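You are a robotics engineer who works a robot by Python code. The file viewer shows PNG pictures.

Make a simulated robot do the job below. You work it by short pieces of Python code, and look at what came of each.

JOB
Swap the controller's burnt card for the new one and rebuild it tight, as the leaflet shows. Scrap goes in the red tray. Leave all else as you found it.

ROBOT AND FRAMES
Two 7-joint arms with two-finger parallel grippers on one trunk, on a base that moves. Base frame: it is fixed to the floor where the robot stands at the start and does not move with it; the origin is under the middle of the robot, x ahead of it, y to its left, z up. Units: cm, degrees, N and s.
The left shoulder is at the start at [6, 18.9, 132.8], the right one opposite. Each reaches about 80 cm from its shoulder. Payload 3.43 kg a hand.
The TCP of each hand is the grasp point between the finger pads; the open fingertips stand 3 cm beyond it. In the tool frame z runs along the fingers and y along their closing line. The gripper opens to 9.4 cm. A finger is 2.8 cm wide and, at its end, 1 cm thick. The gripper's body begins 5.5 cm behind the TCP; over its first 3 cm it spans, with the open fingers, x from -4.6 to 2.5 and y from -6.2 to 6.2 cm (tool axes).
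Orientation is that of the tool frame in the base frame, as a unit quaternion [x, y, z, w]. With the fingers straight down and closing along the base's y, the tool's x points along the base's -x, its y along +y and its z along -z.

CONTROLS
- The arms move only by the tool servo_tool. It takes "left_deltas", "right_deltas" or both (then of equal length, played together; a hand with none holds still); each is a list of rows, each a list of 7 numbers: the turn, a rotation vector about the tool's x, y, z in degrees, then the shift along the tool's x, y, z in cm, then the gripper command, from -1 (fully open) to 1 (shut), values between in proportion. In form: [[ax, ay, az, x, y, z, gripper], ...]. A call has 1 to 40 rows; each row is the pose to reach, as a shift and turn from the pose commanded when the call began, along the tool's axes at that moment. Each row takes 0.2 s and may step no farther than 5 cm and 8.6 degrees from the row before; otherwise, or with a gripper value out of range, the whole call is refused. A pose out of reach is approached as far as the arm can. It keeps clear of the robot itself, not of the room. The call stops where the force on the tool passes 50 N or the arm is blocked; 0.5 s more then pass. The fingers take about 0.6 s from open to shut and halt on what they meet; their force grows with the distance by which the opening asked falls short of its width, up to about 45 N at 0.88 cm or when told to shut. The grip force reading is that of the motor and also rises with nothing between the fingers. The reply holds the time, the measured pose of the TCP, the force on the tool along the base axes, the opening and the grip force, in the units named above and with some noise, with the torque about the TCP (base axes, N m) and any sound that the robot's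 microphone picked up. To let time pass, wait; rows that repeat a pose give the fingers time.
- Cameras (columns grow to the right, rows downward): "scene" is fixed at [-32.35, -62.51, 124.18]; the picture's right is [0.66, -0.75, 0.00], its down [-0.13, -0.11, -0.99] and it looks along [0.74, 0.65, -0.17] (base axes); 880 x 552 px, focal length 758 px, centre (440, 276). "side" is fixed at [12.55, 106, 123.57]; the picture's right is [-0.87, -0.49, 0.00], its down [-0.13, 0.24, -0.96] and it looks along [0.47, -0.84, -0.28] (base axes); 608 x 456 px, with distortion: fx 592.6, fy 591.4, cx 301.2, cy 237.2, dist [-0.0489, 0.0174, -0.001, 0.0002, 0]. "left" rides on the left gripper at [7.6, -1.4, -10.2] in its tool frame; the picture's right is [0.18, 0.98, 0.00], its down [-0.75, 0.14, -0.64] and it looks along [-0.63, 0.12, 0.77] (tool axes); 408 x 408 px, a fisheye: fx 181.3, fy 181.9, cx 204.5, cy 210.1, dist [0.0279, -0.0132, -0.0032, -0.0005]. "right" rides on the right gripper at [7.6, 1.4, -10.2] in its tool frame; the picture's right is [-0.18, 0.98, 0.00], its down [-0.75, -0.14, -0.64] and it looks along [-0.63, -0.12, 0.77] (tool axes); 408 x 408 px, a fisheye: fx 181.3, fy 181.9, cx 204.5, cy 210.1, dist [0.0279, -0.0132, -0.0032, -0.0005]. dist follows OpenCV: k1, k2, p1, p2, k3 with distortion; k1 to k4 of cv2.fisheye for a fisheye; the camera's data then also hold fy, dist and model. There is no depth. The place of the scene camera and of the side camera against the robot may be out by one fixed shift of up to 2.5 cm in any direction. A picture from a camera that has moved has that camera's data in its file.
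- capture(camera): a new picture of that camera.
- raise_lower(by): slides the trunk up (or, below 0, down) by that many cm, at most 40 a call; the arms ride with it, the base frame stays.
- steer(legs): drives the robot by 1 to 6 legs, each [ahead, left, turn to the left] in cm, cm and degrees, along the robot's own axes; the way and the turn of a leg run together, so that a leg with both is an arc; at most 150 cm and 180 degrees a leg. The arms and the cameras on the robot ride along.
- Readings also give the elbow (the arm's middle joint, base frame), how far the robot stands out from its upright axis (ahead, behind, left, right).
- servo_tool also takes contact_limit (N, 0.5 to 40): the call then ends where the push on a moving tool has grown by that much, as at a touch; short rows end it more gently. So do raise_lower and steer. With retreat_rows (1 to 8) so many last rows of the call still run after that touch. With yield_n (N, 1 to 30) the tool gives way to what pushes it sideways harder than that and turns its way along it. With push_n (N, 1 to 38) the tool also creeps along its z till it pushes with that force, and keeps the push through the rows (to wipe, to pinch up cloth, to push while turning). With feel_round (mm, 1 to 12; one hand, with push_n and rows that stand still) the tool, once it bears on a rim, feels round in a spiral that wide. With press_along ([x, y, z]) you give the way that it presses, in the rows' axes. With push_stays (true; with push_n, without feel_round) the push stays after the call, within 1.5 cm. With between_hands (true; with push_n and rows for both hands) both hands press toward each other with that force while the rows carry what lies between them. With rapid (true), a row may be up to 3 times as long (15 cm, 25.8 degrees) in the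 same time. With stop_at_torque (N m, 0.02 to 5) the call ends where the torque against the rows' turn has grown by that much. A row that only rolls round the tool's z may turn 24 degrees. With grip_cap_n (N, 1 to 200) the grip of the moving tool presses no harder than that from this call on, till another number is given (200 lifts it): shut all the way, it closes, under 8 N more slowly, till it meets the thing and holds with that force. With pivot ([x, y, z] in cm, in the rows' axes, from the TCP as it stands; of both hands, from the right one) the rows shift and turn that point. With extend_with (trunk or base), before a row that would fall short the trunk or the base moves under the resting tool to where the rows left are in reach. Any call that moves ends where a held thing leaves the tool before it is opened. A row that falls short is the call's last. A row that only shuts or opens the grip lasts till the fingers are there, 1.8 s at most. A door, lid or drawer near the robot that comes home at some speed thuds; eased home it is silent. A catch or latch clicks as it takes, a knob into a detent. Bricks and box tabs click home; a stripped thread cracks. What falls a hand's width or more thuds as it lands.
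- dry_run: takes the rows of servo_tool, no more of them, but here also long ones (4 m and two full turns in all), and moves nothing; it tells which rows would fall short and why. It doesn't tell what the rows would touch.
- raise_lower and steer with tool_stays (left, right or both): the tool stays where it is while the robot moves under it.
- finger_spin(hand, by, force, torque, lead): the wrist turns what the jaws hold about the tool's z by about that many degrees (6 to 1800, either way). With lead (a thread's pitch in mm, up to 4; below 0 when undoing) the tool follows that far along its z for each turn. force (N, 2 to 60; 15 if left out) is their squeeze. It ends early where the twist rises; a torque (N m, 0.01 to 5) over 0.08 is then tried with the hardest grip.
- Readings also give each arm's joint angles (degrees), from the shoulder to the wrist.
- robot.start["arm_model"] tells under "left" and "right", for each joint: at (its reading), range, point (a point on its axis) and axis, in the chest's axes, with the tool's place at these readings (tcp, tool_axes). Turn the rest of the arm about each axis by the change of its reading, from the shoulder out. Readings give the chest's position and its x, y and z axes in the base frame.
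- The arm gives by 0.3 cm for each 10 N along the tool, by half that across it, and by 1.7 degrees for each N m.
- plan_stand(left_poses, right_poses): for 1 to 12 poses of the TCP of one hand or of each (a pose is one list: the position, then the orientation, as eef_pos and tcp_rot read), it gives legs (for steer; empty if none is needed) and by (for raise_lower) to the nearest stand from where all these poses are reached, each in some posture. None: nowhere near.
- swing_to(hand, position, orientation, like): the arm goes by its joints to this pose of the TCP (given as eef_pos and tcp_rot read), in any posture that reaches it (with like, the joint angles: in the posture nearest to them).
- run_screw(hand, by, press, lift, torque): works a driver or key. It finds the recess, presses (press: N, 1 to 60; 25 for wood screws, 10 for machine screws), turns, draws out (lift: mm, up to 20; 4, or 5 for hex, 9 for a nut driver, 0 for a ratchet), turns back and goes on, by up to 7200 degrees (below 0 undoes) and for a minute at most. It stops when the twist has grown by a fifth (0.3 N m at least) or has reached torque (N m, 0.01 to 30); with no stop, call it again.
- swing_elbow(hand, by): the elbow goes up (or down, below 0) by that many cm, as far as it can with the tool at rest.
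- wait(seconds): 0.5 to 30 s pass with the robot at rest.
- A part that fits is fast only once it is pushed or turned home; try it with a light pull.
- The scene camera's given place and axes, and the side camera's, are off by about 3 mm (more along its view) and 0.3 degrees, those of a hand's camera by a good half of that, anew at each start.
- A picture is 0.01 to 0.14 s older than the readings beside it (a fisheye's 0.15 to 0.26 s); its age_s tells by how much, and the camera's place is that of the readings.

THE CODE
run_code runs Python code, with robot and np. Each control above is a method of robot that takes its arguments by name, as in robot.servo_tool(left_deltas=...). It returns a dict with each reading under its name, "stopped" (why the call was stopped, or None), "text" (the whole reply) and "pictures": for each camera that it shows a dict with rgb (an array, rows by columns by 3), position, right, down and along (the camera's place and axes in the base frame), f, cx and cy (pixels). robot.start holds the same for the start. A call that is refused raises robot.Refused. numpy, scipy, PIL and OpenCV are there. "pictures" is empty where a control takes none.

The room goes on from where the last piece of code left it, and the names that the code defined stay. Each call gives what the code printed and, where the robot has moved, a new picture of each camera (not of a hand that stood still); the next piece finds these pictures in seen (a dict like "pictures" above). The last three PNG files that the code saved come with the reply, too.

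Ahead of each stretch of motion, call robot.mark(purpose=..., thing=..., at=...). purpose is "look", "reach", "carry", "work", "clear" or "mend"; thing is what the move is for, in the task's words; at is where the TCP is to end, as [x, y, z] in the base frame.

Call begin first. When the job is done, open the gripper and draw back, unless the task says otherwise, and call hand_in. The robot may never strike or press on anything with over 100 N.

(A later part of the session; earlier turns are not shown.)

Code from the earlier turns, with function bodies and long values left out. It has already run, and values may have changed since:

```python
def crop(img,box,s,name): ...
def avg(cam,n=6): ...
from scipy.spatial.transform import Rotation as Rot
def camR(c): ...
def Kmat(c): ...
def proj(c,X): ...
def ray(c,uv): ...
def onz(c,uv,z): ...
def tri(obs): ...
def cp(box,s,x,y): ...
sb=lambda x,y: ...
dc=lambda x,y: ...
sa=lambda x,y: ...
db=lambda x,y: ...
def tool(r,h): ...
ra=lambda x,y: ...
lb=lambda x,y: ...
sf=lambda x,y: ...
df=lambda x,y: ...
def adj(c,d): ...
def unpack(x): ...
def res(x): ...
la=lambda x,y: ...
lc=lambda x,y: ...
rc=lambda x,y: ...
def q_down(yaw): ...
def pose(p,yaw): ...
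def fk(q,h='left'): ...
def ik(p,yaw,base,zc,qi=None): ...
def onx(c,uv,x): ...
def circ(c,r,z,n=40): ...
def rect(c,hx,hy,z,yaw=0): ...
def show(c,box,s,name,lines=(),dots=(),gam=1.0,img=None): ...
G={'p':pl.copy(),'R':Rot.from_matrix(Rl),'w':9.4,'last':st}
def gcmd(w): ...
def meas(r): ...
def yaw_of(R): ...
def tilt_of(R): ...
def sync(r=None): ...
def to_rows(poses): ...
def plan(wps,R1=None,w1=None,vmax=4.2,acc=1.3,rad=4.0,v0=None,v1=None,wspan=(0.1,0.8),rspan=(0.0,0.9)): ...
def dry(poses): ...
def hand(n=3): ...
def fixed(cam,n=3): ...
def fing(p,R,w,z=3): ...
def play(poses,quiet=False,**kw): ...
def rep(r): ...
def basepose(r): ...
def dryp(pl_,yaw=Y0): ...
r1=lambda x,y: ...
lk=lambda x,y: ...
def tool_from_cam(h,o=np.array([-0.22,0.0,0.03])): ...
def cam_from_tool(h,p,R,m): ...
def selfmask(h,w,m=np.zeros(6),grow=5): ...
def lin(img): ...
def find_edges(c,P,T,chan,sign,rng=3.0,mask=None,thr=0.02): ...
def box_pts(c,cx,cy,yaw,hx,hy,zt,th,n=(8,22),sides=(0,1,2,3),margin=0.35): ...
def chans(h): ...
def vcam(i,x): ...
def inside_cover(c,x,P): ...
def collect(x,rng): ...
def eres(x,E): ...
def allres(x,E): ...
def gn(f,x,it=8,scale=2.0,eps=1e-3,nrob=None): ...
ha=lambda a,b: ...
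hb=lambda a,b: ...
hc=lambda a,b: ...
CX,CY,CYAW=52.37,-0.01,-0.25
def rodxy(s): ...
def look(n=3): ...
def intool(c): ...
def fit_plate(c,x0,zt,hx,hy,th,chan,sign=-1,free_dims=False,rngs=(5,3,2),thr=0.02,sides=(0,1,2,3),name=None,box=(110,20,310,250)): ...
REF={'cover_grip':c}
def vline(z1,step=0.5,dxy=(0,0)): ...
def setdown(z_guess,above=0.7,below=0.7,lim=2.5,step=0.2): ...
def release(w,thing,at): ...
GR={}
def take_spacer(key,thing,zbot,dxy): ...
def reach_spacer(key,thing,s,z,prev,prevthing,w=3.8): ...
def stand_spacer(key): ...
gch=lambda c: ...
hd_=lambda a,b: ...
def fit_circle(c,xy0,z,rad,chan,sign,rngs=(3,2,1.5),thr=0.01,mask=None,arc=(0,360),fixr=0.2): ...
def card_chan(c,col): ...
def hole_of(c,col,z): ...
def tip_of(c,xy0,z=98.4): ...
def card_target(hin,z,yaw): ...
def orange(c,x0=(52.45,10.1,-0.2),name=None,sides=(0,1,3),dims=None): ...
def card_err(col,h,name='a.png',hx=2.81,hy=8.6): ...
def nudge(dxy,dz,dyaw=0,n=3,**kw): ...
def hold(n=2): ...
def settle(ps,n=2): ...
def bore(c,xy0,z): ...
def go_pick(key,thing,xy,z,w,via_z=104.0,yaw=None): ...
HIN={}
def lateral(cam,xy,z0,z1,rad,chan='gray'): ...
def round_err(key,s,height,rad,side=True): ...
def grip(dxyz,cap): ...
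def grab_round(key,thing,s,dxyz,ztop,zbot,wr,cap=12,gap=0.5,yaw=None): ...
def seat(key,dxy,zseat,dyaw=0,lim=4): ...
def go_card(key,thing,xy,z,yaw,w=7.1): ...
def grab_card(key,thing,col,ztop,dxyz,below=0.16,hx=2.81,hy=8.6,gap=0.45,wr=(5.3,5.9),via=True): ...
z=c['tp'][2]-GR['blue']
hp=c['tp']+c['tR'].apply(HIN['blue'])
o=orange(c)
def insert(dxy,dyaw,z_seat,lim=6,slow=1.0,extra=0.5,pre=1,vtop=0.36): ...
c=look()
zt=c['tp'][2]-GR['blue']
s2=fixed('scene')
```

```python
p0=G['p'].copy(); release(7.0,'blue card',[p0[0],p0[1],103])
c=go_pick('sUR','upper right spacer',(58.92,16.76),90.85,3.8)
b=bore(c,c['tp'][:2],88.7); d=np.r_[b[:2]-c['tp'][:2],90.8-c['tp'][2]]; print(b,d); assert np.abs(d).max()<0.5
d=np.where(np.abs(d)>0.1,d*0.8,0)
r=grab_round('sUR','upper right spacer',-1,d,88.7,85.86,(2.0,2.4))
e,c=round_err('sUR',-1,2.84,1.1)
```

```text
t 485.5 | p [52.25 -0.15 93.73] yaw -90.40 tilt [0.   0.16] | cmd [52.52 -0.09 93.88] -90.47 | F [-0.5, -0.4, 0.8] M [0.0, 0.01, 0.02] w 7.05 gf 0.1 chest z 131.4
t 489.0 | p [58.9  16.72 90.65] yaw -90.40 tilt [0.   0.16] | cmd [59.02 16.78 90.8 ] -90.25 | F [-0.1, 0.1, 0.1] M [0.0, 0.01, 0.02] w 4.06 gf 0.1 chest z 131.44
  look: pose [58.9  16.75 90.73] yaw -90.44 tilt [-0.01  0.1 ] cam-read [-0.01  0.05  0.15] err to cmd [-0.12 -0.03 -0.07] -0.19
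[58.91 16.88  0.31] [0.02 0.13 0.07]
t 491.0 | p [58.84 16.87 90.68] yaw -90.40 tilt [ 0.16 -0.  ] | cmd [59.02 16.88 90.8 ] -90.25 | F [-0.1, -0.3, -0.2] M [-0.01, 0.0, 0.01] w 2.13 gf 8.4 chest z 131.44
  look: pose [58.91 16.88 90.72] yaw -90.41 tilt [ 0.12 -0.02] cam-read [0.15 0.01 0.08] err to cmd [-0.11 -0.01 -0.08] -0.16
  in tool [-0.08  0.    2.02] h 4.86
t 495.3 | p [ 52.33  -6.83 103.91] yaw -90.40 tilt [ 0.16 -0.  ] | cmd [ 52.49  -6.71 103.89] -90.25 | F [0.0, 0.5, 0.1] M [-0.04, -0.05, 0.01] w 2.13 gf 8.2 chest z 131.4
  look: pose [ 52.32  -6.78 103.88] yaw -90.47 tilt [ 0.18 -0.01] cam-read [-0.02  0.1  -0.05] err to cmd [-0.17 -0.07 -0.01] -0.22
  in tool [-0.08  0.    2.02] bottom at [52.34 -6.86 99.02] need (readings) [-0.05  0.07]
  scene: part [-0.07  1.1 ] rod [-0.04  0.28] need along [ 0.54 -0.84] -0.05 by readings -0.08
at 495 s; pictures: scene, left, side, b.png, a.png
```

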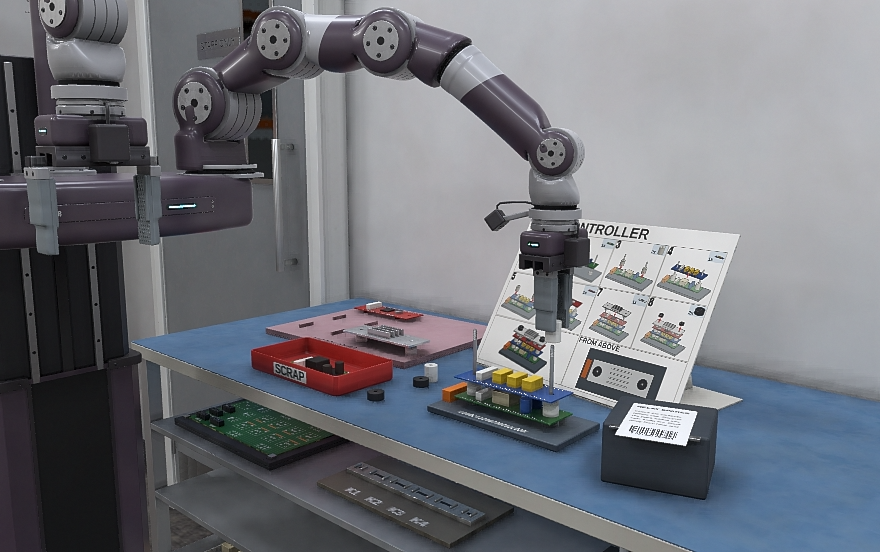

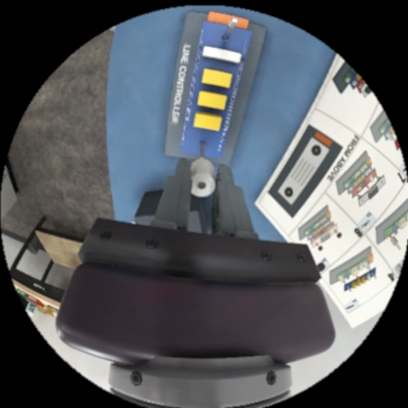

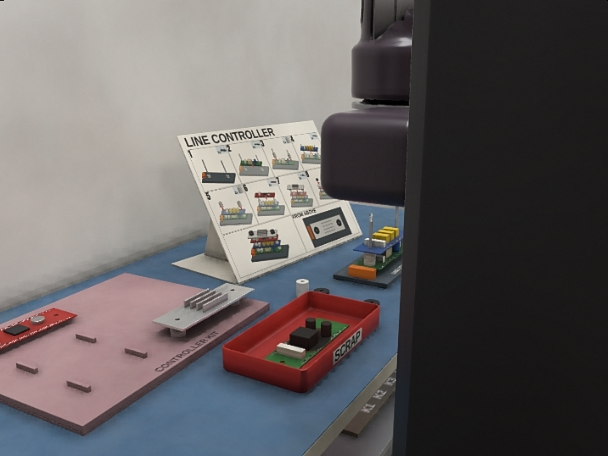

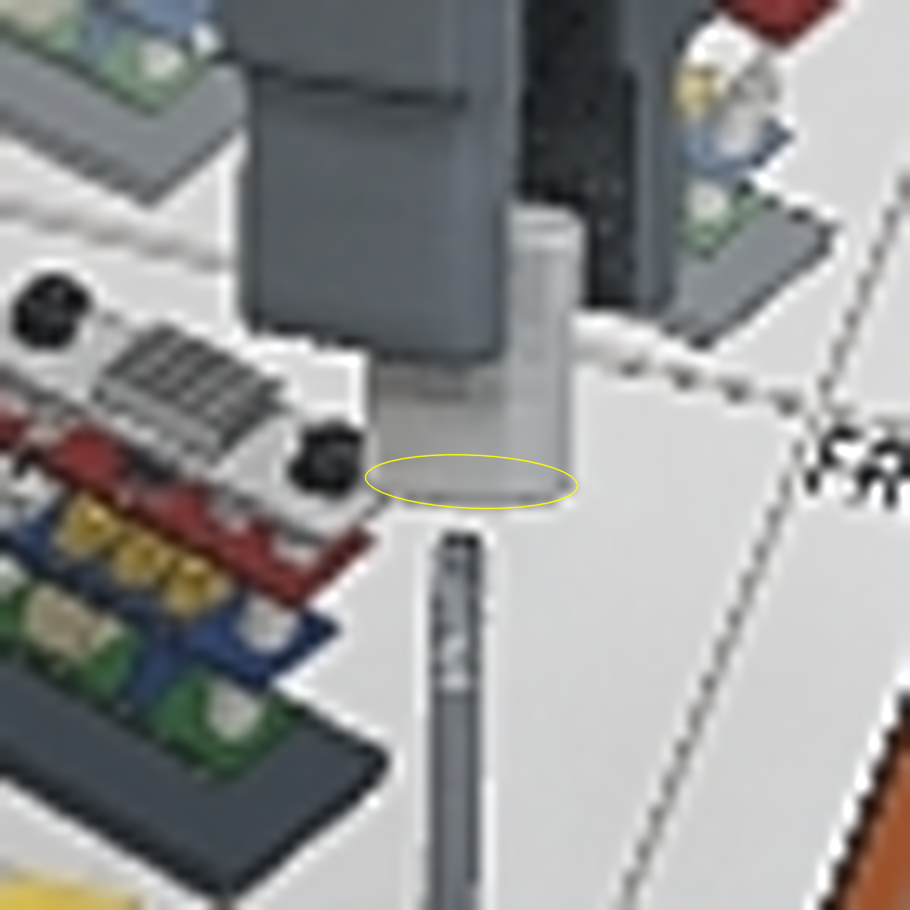

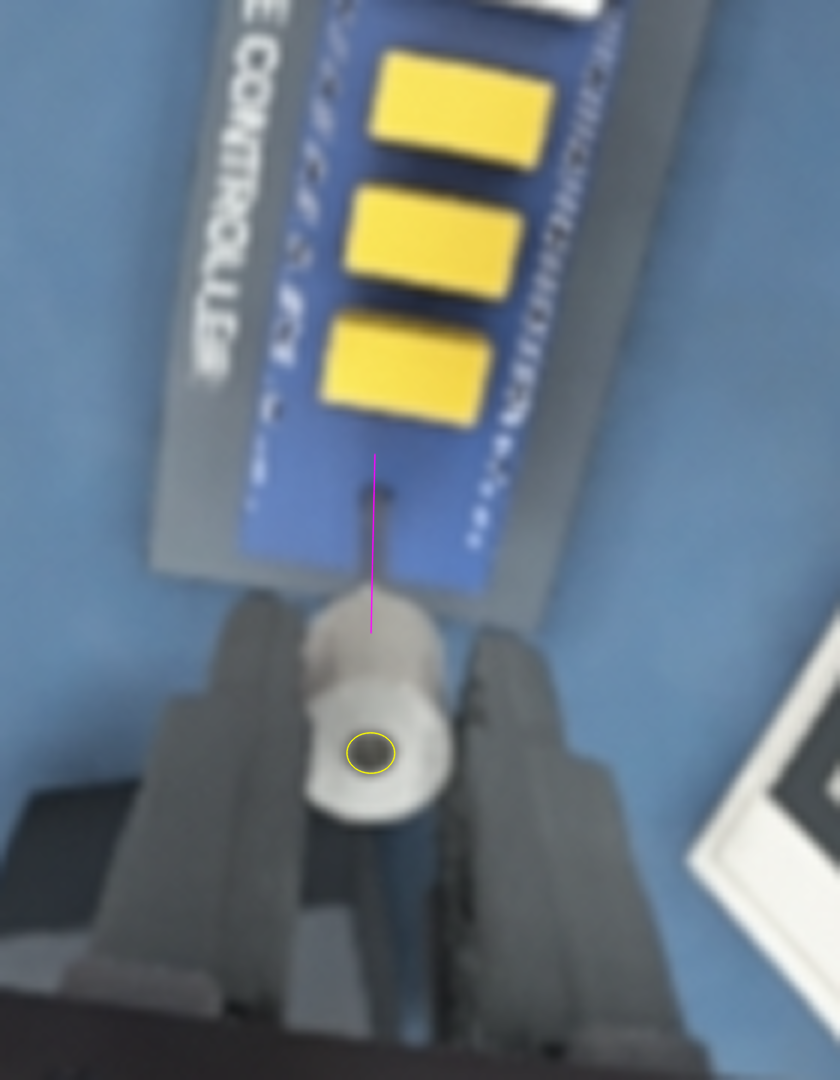

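```python
def seat(key,dxy,zseat,dyaw=0,lim=5):
    zoff=REF[key+'_hover']['tp'][2]-G['p'][2]
    r=insert(dxy,dyaw,zseat+GR[key]-zoff,lim=lim,slow=1.1,extra=0.4)
    c=look(); REF[key+'_seat']=c; zb=c['tp'][2]-GR[key]; print('  now %.2f (seat %.2f)'%(zb,zseat)); return r,zb
r,zb=seat('sUR',(-0.02,0.06),91.52)
if abs(zb-91.52)<0.3:
    p0=G['p'].copy(); release(3.8,'upper right spacer',[p0[0],p0[1],103])
    c=go_pick('sUL','upper left spacer',(58.92,21.55),91.0,3.6)
    b=bore(c,c['tp'][:2],88.7); d=np.r_[b[:2]-c['tp'][:2],90.88-c['tp'][2]]; print(b,d); assert np.abs(d).max()<0.5
    print('nutR',bore(c,(55.5,20.7),87.25))
    d=np.where(np.abs(d)>0.1,d*0.8,0)
    r=grab_round('sUL','upper left spacer',1,d,88.7,85.86,(2.0,2.4))
    e,c=round_err('sUL',1,2.84,1.1); print(orange(c,sides=(0,1,2,3),dims=(2.52,0.85)))
```

```text
t 502.3 | p [52.26 -6.77 96.32] yaw -90.40 tilt [ 0.16 -0.  ] | cmd [52.47 -6.65 96.32] -90.25 | F [0.2, 0.5, 0.6] M [-0.02, 0.0, 0.02] w 2.13 gf 8.6 chest z 131.39
    ["stopped in row 32 (left hand): the force on the tool changed by as much as was asked; the commanded pose now lies on the row's line, as far along as the tool got"]
  look: pose [52.28 -6.75 96.35] yaw -90.43 tilt [ 0.18 -0.02] cam-read [0.03 0.04 0.06] err to cmd [-0.19 -0.1   0.03] -0.18
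  now 91.49 (seat 91.52)
t 502.9 | p [52.33 -6.72 96.39] yaw -90.40 tilt [0. 0.] | cmd [52.47 -6.65 96.32] -90.25 | F [1.0, -0.6, -0.2] M [0.01, -0.02, -0.01] w 3.82 gf 0.0 chest z 131.4
t 506.9 | p [58.88 21.56 90.88] yaw -90.49 tilt [0.08 0.08] | cmd [59.02 21.57 90.95] -90.25 | F [-0.8, -0.4, -0.8] M [-0.01, 0.04, 0.01] w 3.68 gf 0.0 chest z 131.41
  look: pose [58.92 21.58 90.83] yaw -90.49 tilt [0.07 0.04] cam-read [ 0.09  0.04 -0.1 ] err to cmd [-0.1   0.01 -0.12] -0.24
[58.96 21.57  0.31] [ 0.03 -0.01  0.05]
  circle: few edges 0
nutR [55.98 20.53  0.36]
t 508.5 | p [58.87 21.58 90.9 ] yaw -90.49 tilt [0.08 0.08] | cmd [59.02 21.57 90.95] -90.25 | F [0.0, 0.3, -0.3] M [-0.01, 0.02, -0.02] w 2.14 gf 10.6 chest z 131.41
  look: pose [58.92 21.6  90.85] yaw -90.48 tilt [0.05 0.02] cam-read [ 0.09  0.03 -0.1 ] err to cmd [-0.1   0.03 -0.1 ] -0.23
  in tool [-0.09  0.    2.15] h 4.99
t 512.4 | p [ 52.33   6.86 104.04] yaw -90.49 tilt [0.08 0.08] | cmd [ 52.57   6.91 104.04] -90.25 | F [-0.2, 0.8, -0.3] M [-0.02, -0.01, -0.03] w 2.14 gf 11.0 chest z 131.41
  look: pose [ 52.35   6.91 104.02] yaw -90.45 tilt [0.1  0.13] cam-read [ 0.05  0.09 -0.04] err to cmd [-0.22 -0.   -0.02] -0.20
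  in tool [-0.1  -0.    2.15] bottom at [52.36  6.82 99.03] need (readings) [ 0.01 -0.  ]
  scene: part [0.07 1.11] rod [0.   0.27] need along [ 0.62 -0.78] -0.05 by readings 0.01
[52.43 10.32  2.53  0.89]
at 512 s; pictures: scene, left, side, b.png, a.png
```

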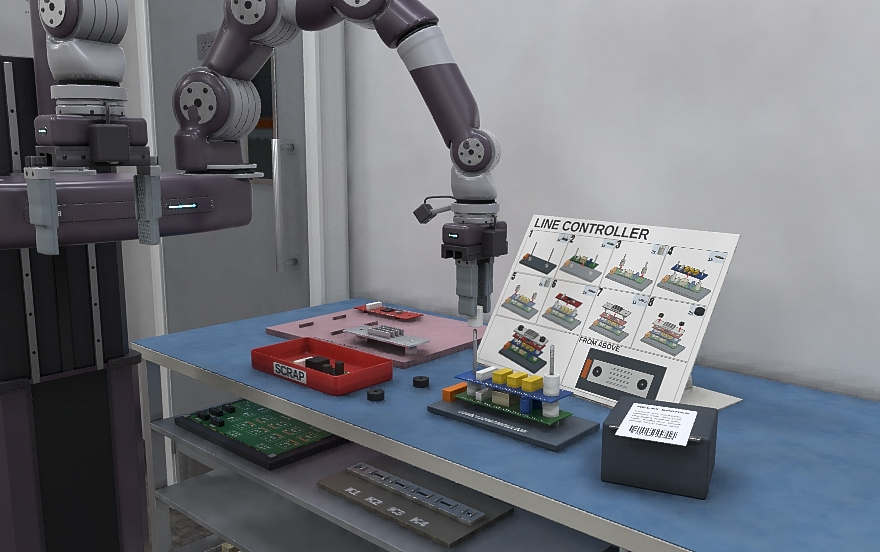

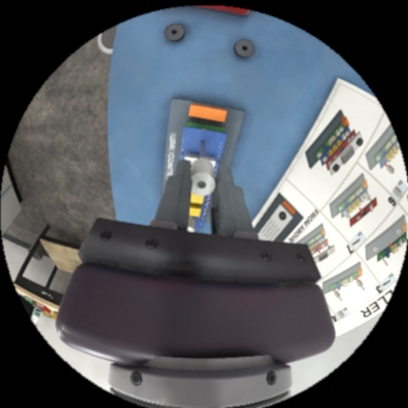

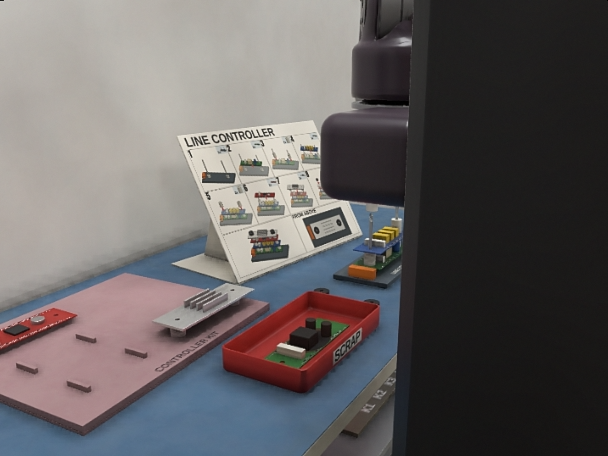

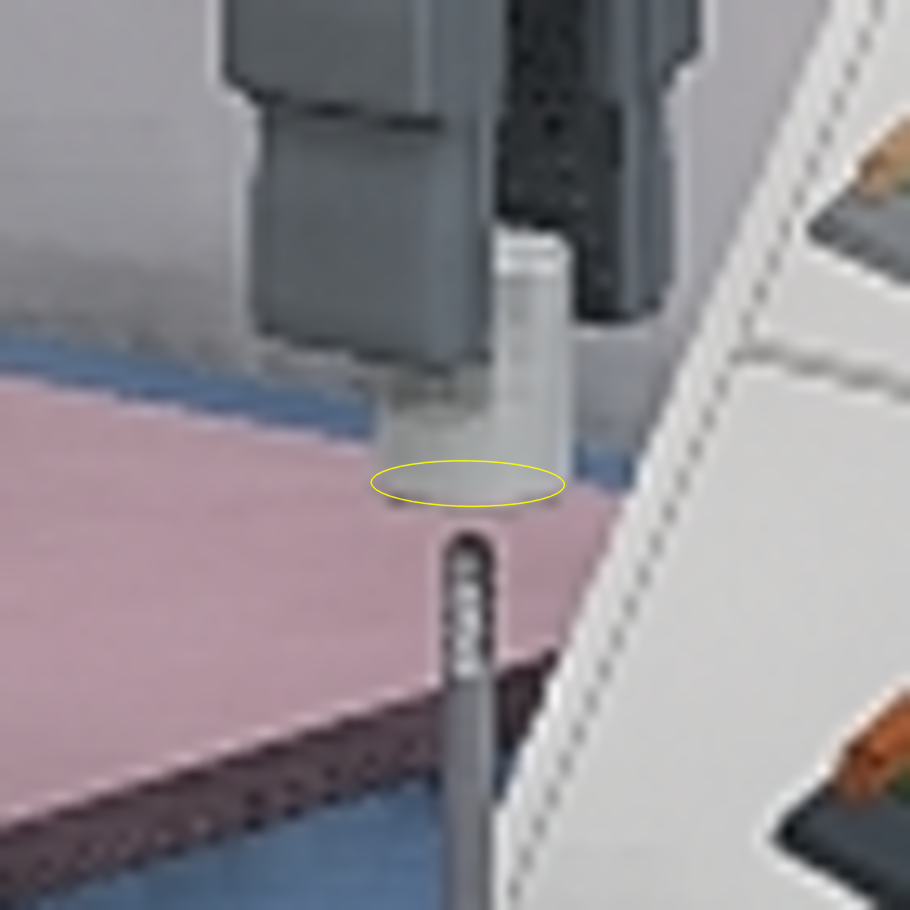

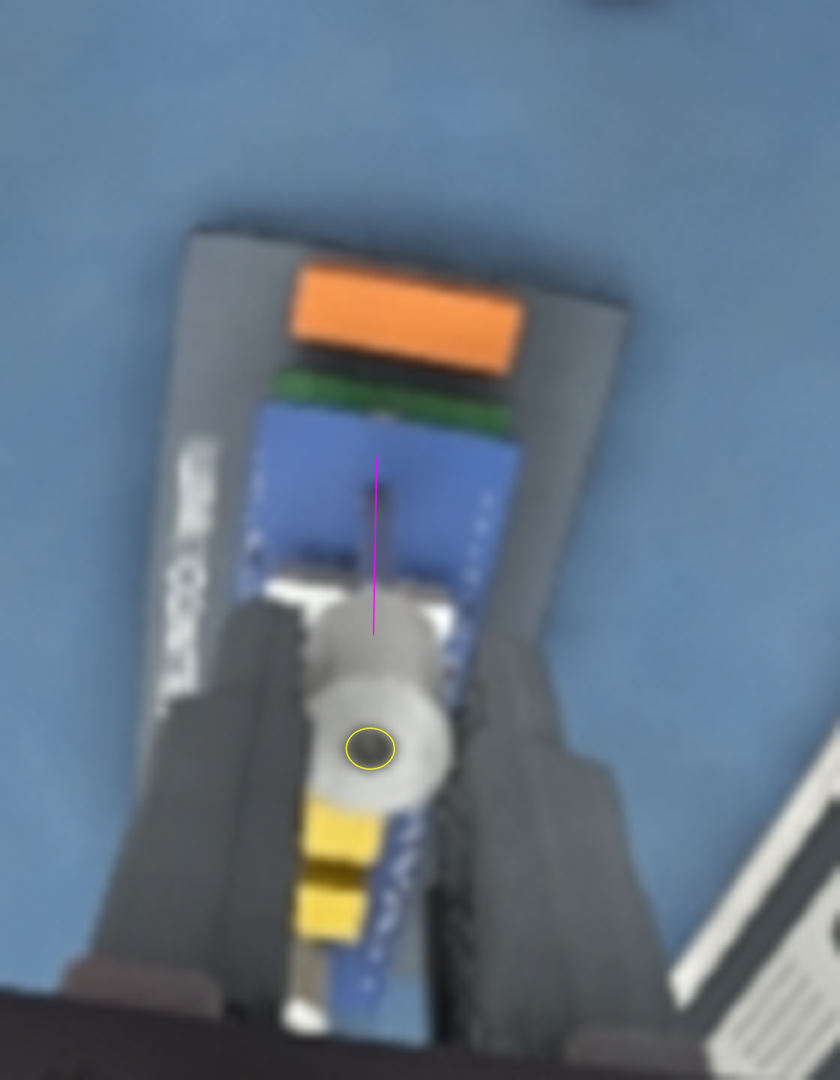

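```python
r,zb=seat('sUL',(0.0,0.06),91.52)
if abs(zb-91.52)<0.3:
    p0=G['p'].copy(); release(3.8,'upper left spacer',[p0[0],p0[1],103])
    cb=REF['blue_pick']; xr=fit_plate(cb,[85.5,58.85,-0.1],88.1,2.81,8.6,0.16,card_chan(cb,'red'),thr=0.01)
    assert np.abs(xr[:2]-[85.5,58.85]).max()<0.5
    c=go_card('red','red card',(85.5,58.85),90.68,-90.25)
    xr=fit_plate(c,[85.5,58.85,-0.1],88.1,2.81,8.6,0.16,card_chan(c,'red'),thr=0.01,name='a.png')
    s2=fixed('scene'); show(s2,(420,300,600,440),7,'b.png')
```

```text
t 515.6 | p [ 52.39   6.93 101.82] yaw -90.49 tilt [0.08 0.08] | cmd [ 52.57   6.97 101.82] -90.25 | F [-0.2, -0.2, -0.6] M [0.03, -0.02, -0.02] w 2.14 gf 10.7 chest z 131.46
    ["stopped in row 13 (left hand): the force on the tool changed by as much as was asked; the commanded pose now lies on the row's line, as far along as the tool got"]
  look: pose [ 52.42   6.94 101.84] yaw -90.45 tilt [0.11 0.12] cam-read [0.06 0.03 0.03] err to cmd [-0.15 -0.03  0.02] -0.20
  now 96.84 (seat 91.52)
at 516 s; pictures: scene, left, side
```

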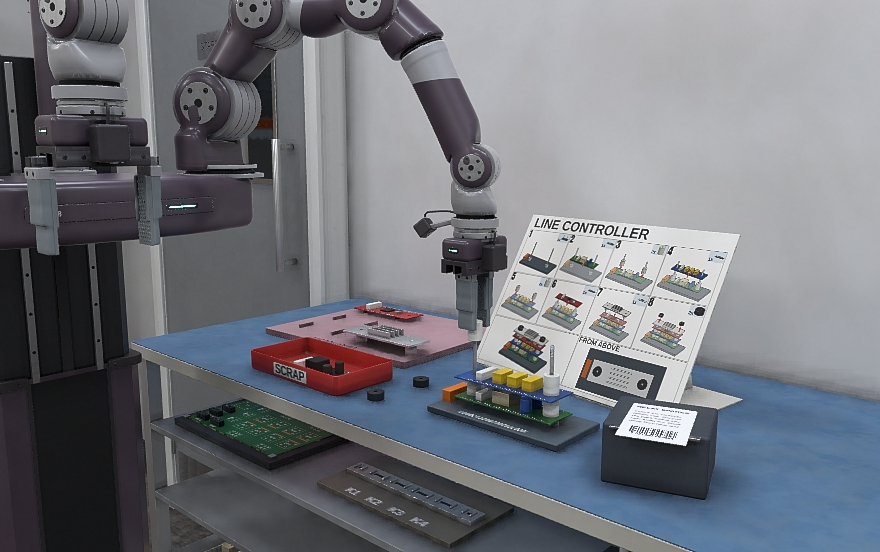

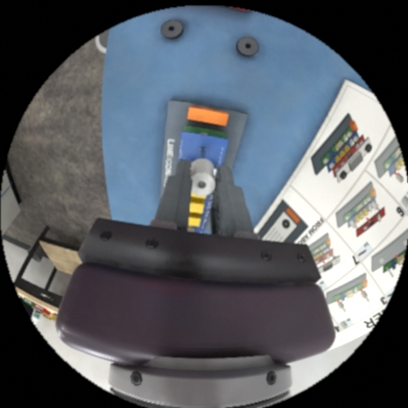

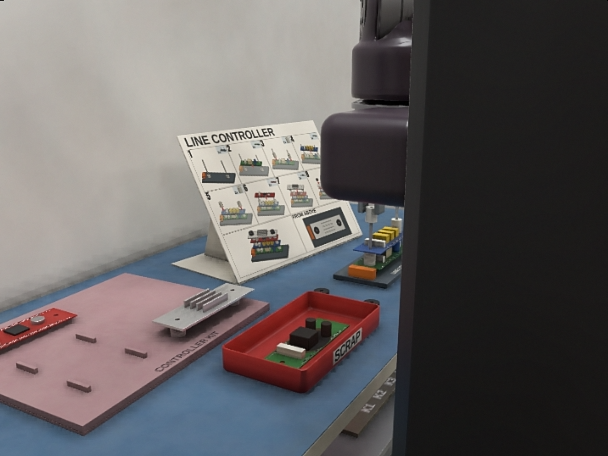

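```python
REF['sUL_hover0']=REF['sUL_hover']
c=REF['sUL_seat']; zb=c['tp'][2]-GR['sUL']; b=bore(c,c['tp'][:2],zb+2.84); print(b, orange(c,sides=(0,1,2,3),dims=(2.52,0.85)))
s2=fixed('scene'); d2=fixed('side')
for cam in (s2,d2):
    o1=lateral(cam,b[:2],zb+0.35,zb+0.9,1.1); o2=lateral(cam,b[:2],94.5,96.2,0.28); print(np.round(o1[:2],2),np.round(o2[:2],2),o1[2],'need %.2f'%(o2[0]-o1[0]))
show(s2,(440,305,510,375),13,'a.png'); show(d2,(345,195,400,250),16,'b.png')
```

```text
[52.42  6.84  0.32] [52.48 10.32  2.52  0.89]
[0.1  1.17] [0.18 0.3 ] [ 0.62 -0.78] need 0.08
[0.06 1.12] [0.12 0.34] [-0.93 -0.38] need 0.06
at 516 s; pictures: a.png, b.png
```

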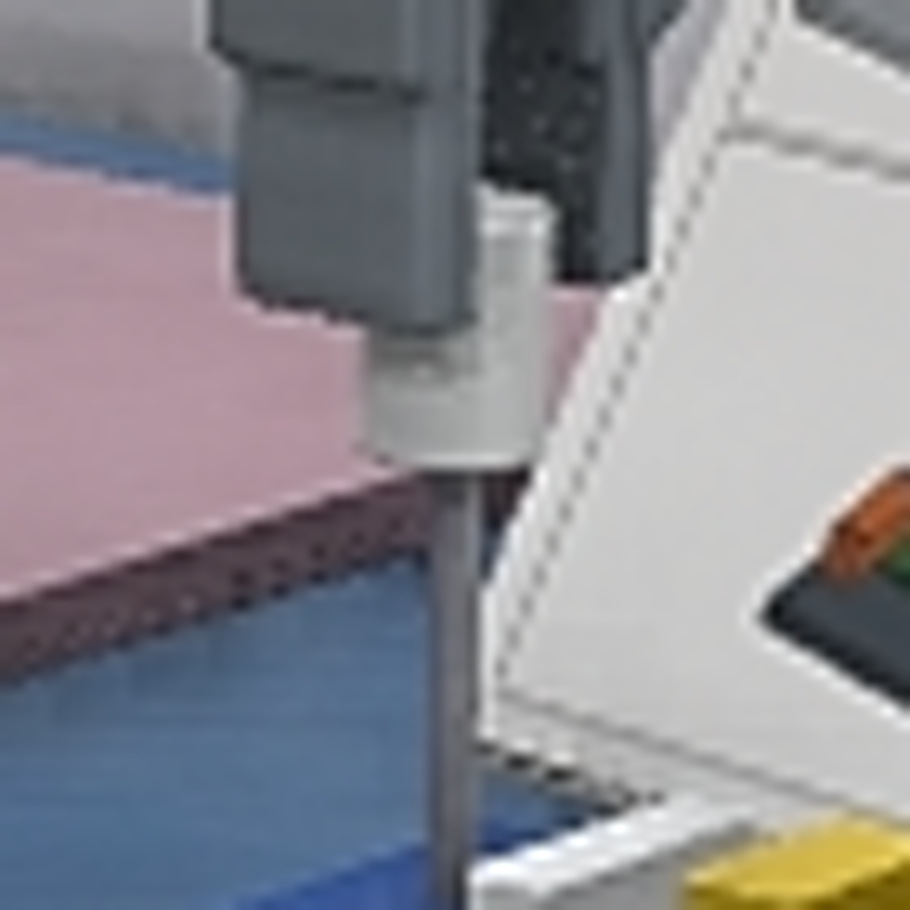

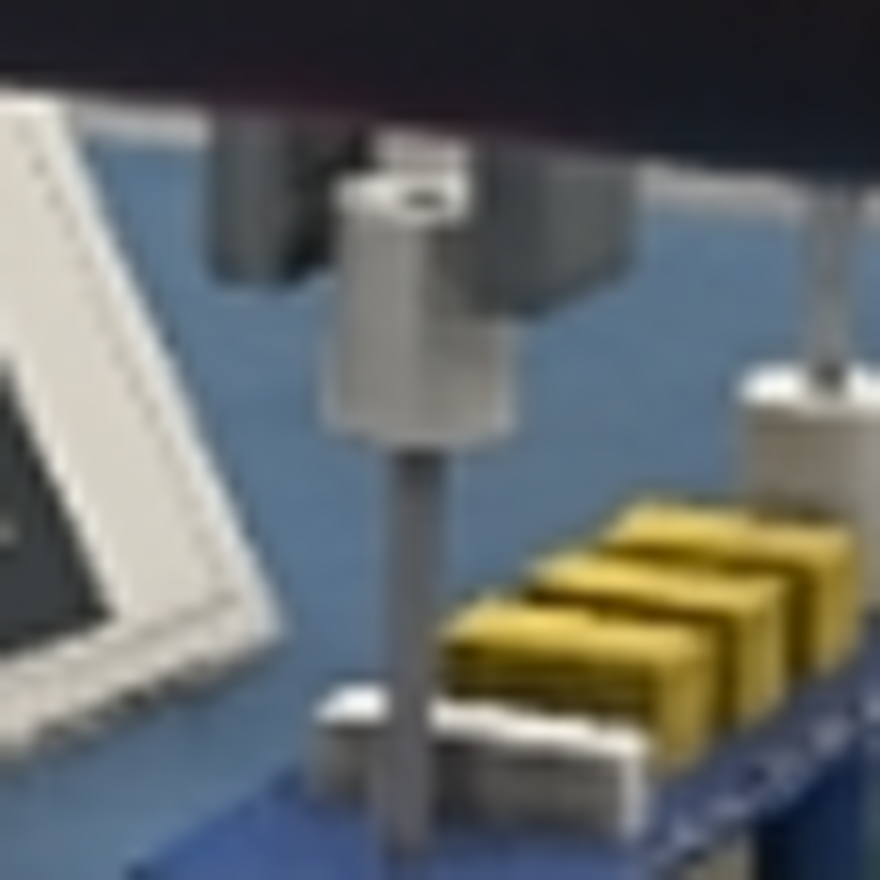

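```python
r=insert((-0.01,-0.05),0,91.52+GR['sUL'],lim=7,slow=0.3,pre=0)
c=look(); zb=c['tp'][2]-GR['sUL']; print(zb)
if abs(zb-91.52)<0.3:
    p0=G['p'].copy(); release(3.8,'upper left spacer',[p0[0],p0[1],103])
    cb=REF['blue_pick']; xr=fit_plate(cb,[85.5,58.85,-0.1],88.1,2.81,8.6,0.16,card_chan(cb,'red'),thr=0.01)
    assert np.abs(xr[:2]-[85.5,58.85]).max()<0.5
    c=go_card('red','red card',(85.5,58.85),90.68,-90.25)
    xr=fit_plate(c,[85.5,58.85,-0.1],88.1,2.81,8.6,0.16,card_chan(c,'red'),thr=0.01,name='a.png')
    s2=fixed('scene'); show(s2,(420,300,600,440),7,'b.png')
```

```text
t 520.9 | p [52.52  6.75 96.52] yaw -90.49 tilt [0.08 0.08] | cmd [52.56  6.92 96.52] -90.25 | F [0.6, 0.5, -0.3] M [0.03, 0.01, 0.0] w 2.14 gf 11.3 chest z 131.46
    ["stopped in row 23 (left hand): the force on the tool changed by as much as was asked; the commanded pose now lies on the row's line, as far along as the tool got"]
  look: pose [52.46  6.77 96.52] yaw -90.48 tilt [0.13 0.03] cam-read [-0.11  0.05 -0.  ] err to cmd [-0.09 -0.15 -0.  ] -0.23
91.52566043012509
t 521.5 | p [52.49  6.76 96.49] yaw -90.49 tilt [0.08 0.08] | cmd [52.56  6.92 96.52] -90.25 | F [-0.4, 0.1, -1.0] M [0.01, -0.01, 0.02] w 3.82 gf 0.1 chest z 131.47
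  plate [85.48 58.71 -0.15  2.84  8.6 ] sd [0.02 0.01 0.17 0.01 0.  ] n 38 med res 0.08 px
every row is in reach
t 527.6 | p [85.42 58.7  90.44] yaw -90.49 tilt [ 0.16 -0.16] | cmd [85.58 58.9  90.68] -90.25 | F [-0.1, 0.1, 0.9] M [-0.01, -0.02, 0.03] w 7.05 gf 0.1 chest z 131.59
  look: pose [85.46 58.71 90.44] yaw -90.47 tilt [ 0.19 -0.16] cam-read [0.09 0.02 0.01] err to cmd [-0.12 -0.19 -0.24] -0.22
  plate [85.51 58.61 -0.11  2.84  8.6 ] sd [0.   0.01 0.06 0.   0.  ] n 68 med res 0.22 px
at 528 s; pictures: scene, left, side, a.png, b.png
```

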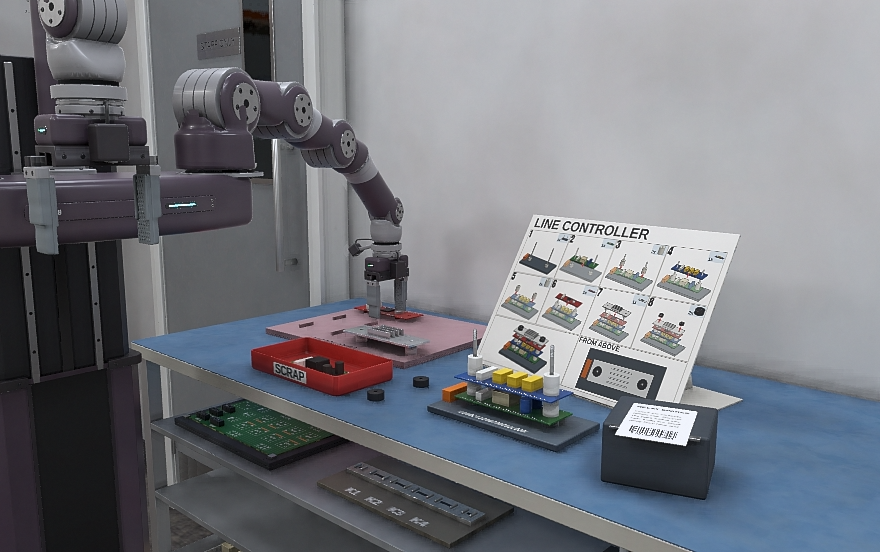

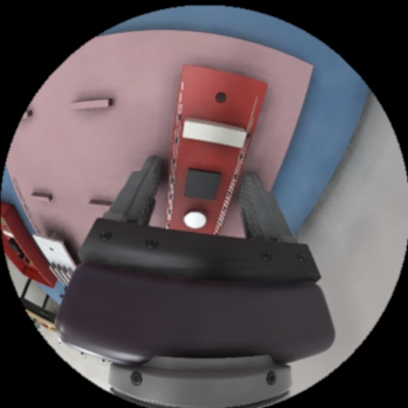

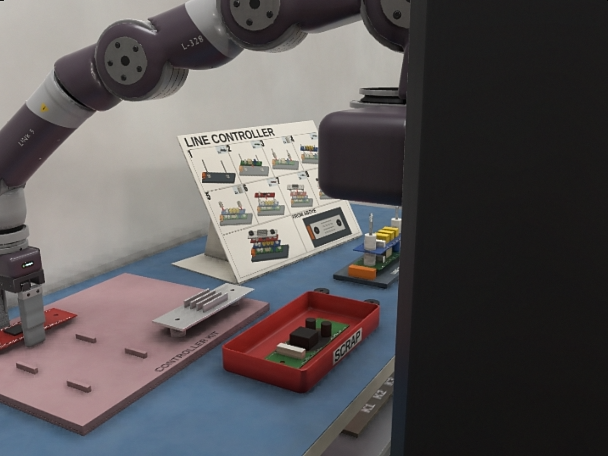

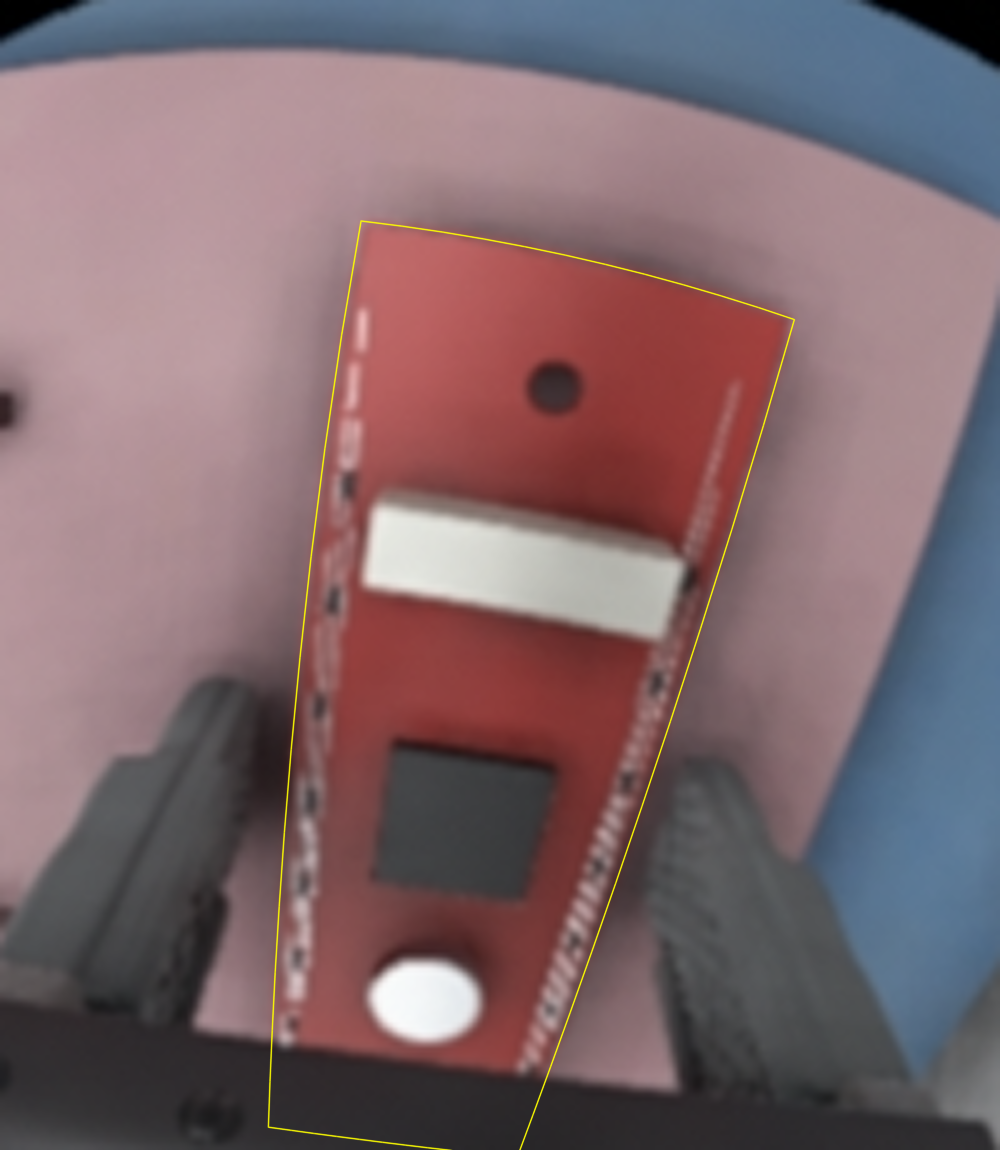

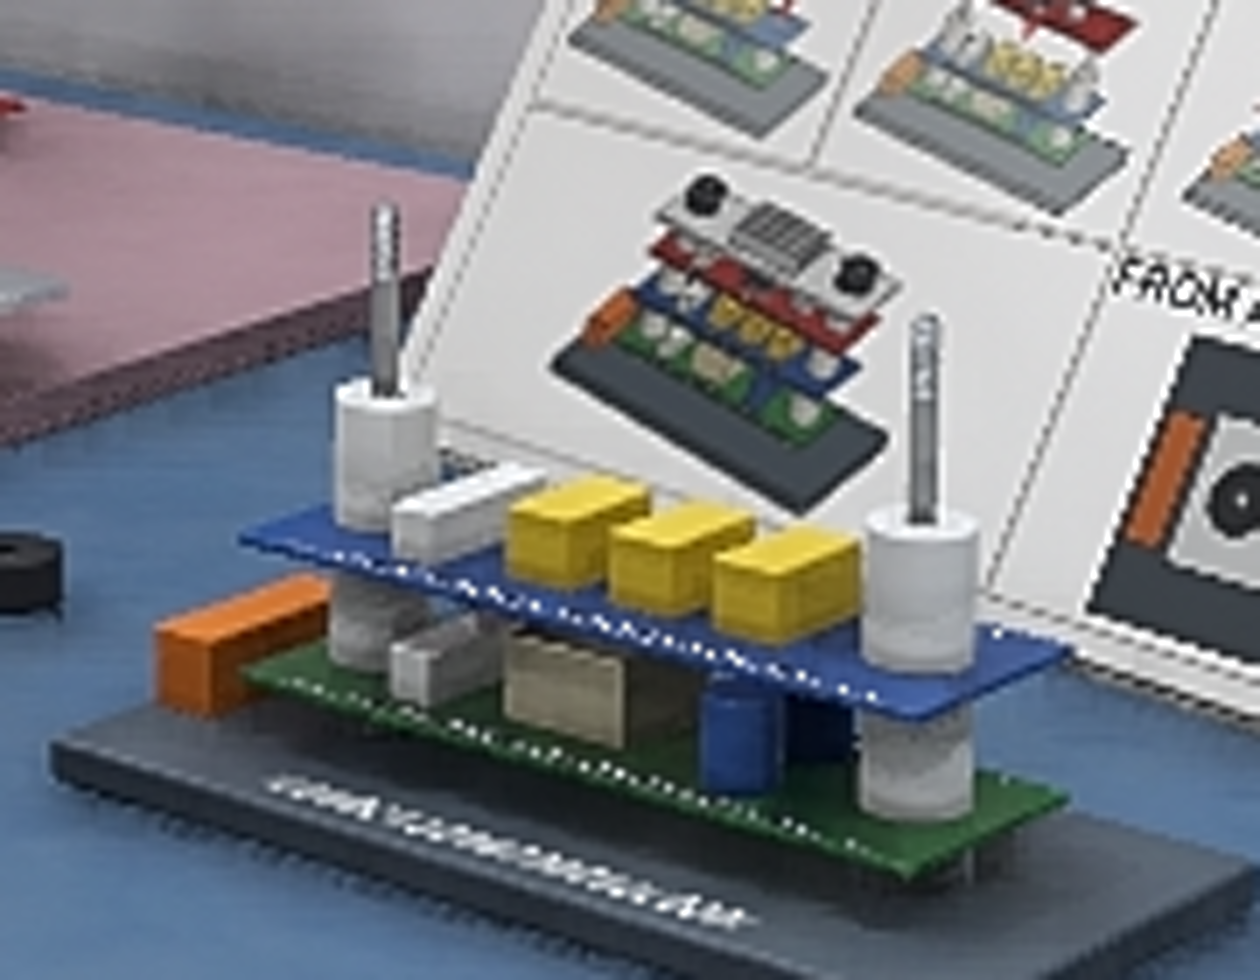

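```python
RODL=np.array([52.36,6.79])
r=grab_card('red','red card','red',88.1,[0.03,0,0.08])
e,yw,c=card_err('red',GR['red']); REF['red_hover']=c
```

```text
t 528.9 | p [85.52 58.92 90.61] yaw -90.32 tilt [-0.16 -0.32] | cmd [85.61 58.9  90.76] -90.25 | F [0.8, -0.3, 1.5] M [0.01, 0.03, 0.0] w 5.51 gf 12.0 chest z 131.59
  look: pose [85.51 58.91 90.61] yaw -90.38 tilt [-0.12 -0.28] cam-read [-0.01 -0.02  0.01] err to cmd [-0.1   0.01 -0.15] -0.13
  plate [85.54 58.86  0.18  2.84  8.6 ] sd [0.01 0.01 0.08 0.   0.  ] n 49 med res 0.21 px
  hole in tool [ 6.77 -0.03  2.48] yaw in tool 0.56
31
every row is in reach
t 535.8 | p [ 52.37   0.04 101.4 ] yaw -90.97 tilt [ 0.32 -0.16] | cmd [ 52.52   0.04 101.67] -90.71 | F [0.3, -0.4, -0.1] M [0.0, 0.0, 0.02] w 5.51 gf 11.9 chest z 131.62
  look: pose [ 52.35   0.06 101.46] yaw -90.95 tilt [ 0.33 -0.08] cam-read [-0.03  0.05  0.12] err to cmd [-0.16  0.02 -0.21] -0.24
  plate [52.39 -0.   -0.55  2.83  8.6 ] sd [0.01 0.01 0.06 0.   0.  ] n 48 med res 0.16 px
  hole [52.45  6.82  0.34] tip [52.49  6.96] need [0.03 0.14] card yaw -0.55 card top 98.94
at 536 s; pictures: scene, left, side, a.png
```

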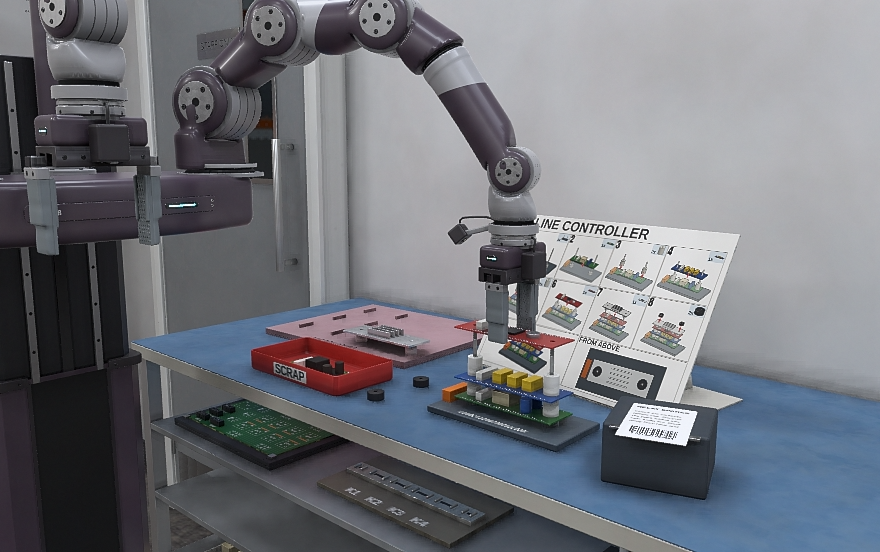

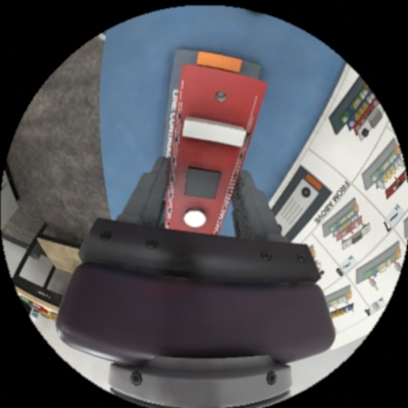

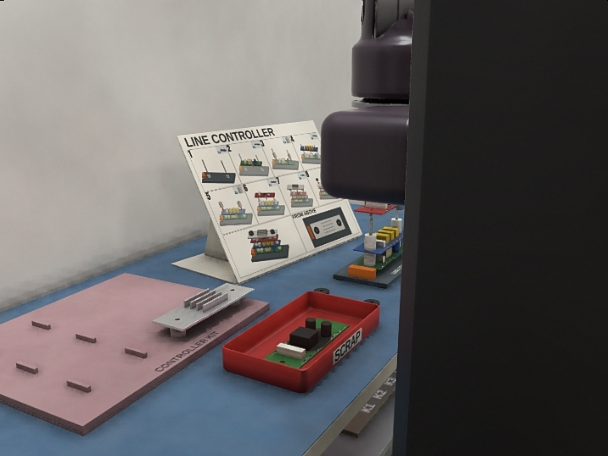

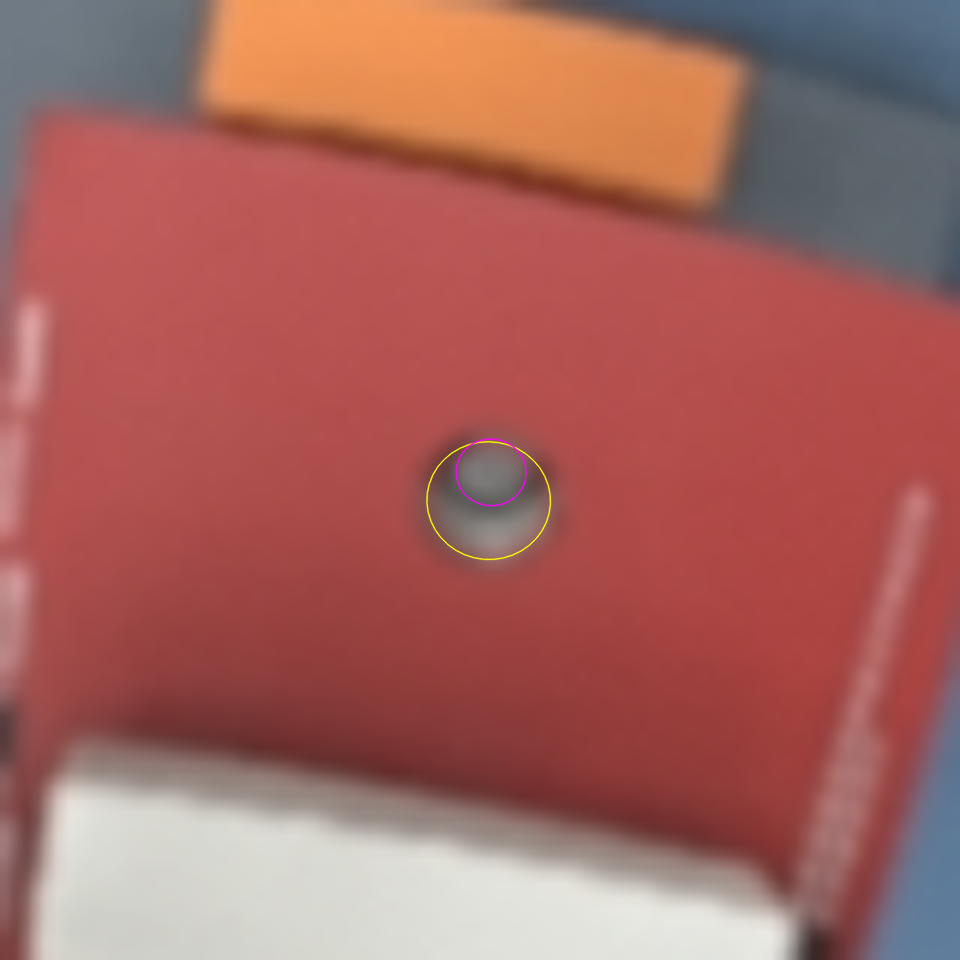

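```python
r,zt=seat('red',(0.03,0.08),94.5,dyaw=0.25,lim=6)
c=REF['red_seat']; hp=c['tp']+c['tR'].apply(HIN['red']); o=orange(c); print(hp,o[:2]+[-0.02,-3.6])
s2=fixed('scene'); show(s2,(420,300,600,440),7,'a.png',[rect([CX,CY],2.8,8.6,94.5,CYAW)])
```

```text
t 538.9 | p [52.22  0.1  99.47] yaw -90.32 tilt [0.24 0.08] | cmd [52.55  0.12 99.47] -90.46 | F [0.7, -0.2, -0.6] M [0.02, 0.02, -0.01] w 5.51 gf 11.9 chest z 131.61
    ["stopped in row 13 (left hand): the force on the tool changed by as much as was asked; the commanded pose now lies on the row's line, as far along as the tool got"]
  look: pose [52.3   0.11 99.48] yaw -90.39 tilt [0.29 0.06] cam-read [0.17 0.03 0.01] err to cmd [-0.24 -0.01  0.01] 0.07
  now 96.96 (seat 94.50)
[52.33  6.88 97.  ] [52.38  6.82]
at 539 s; pictures: scene, left, side, a.png
```

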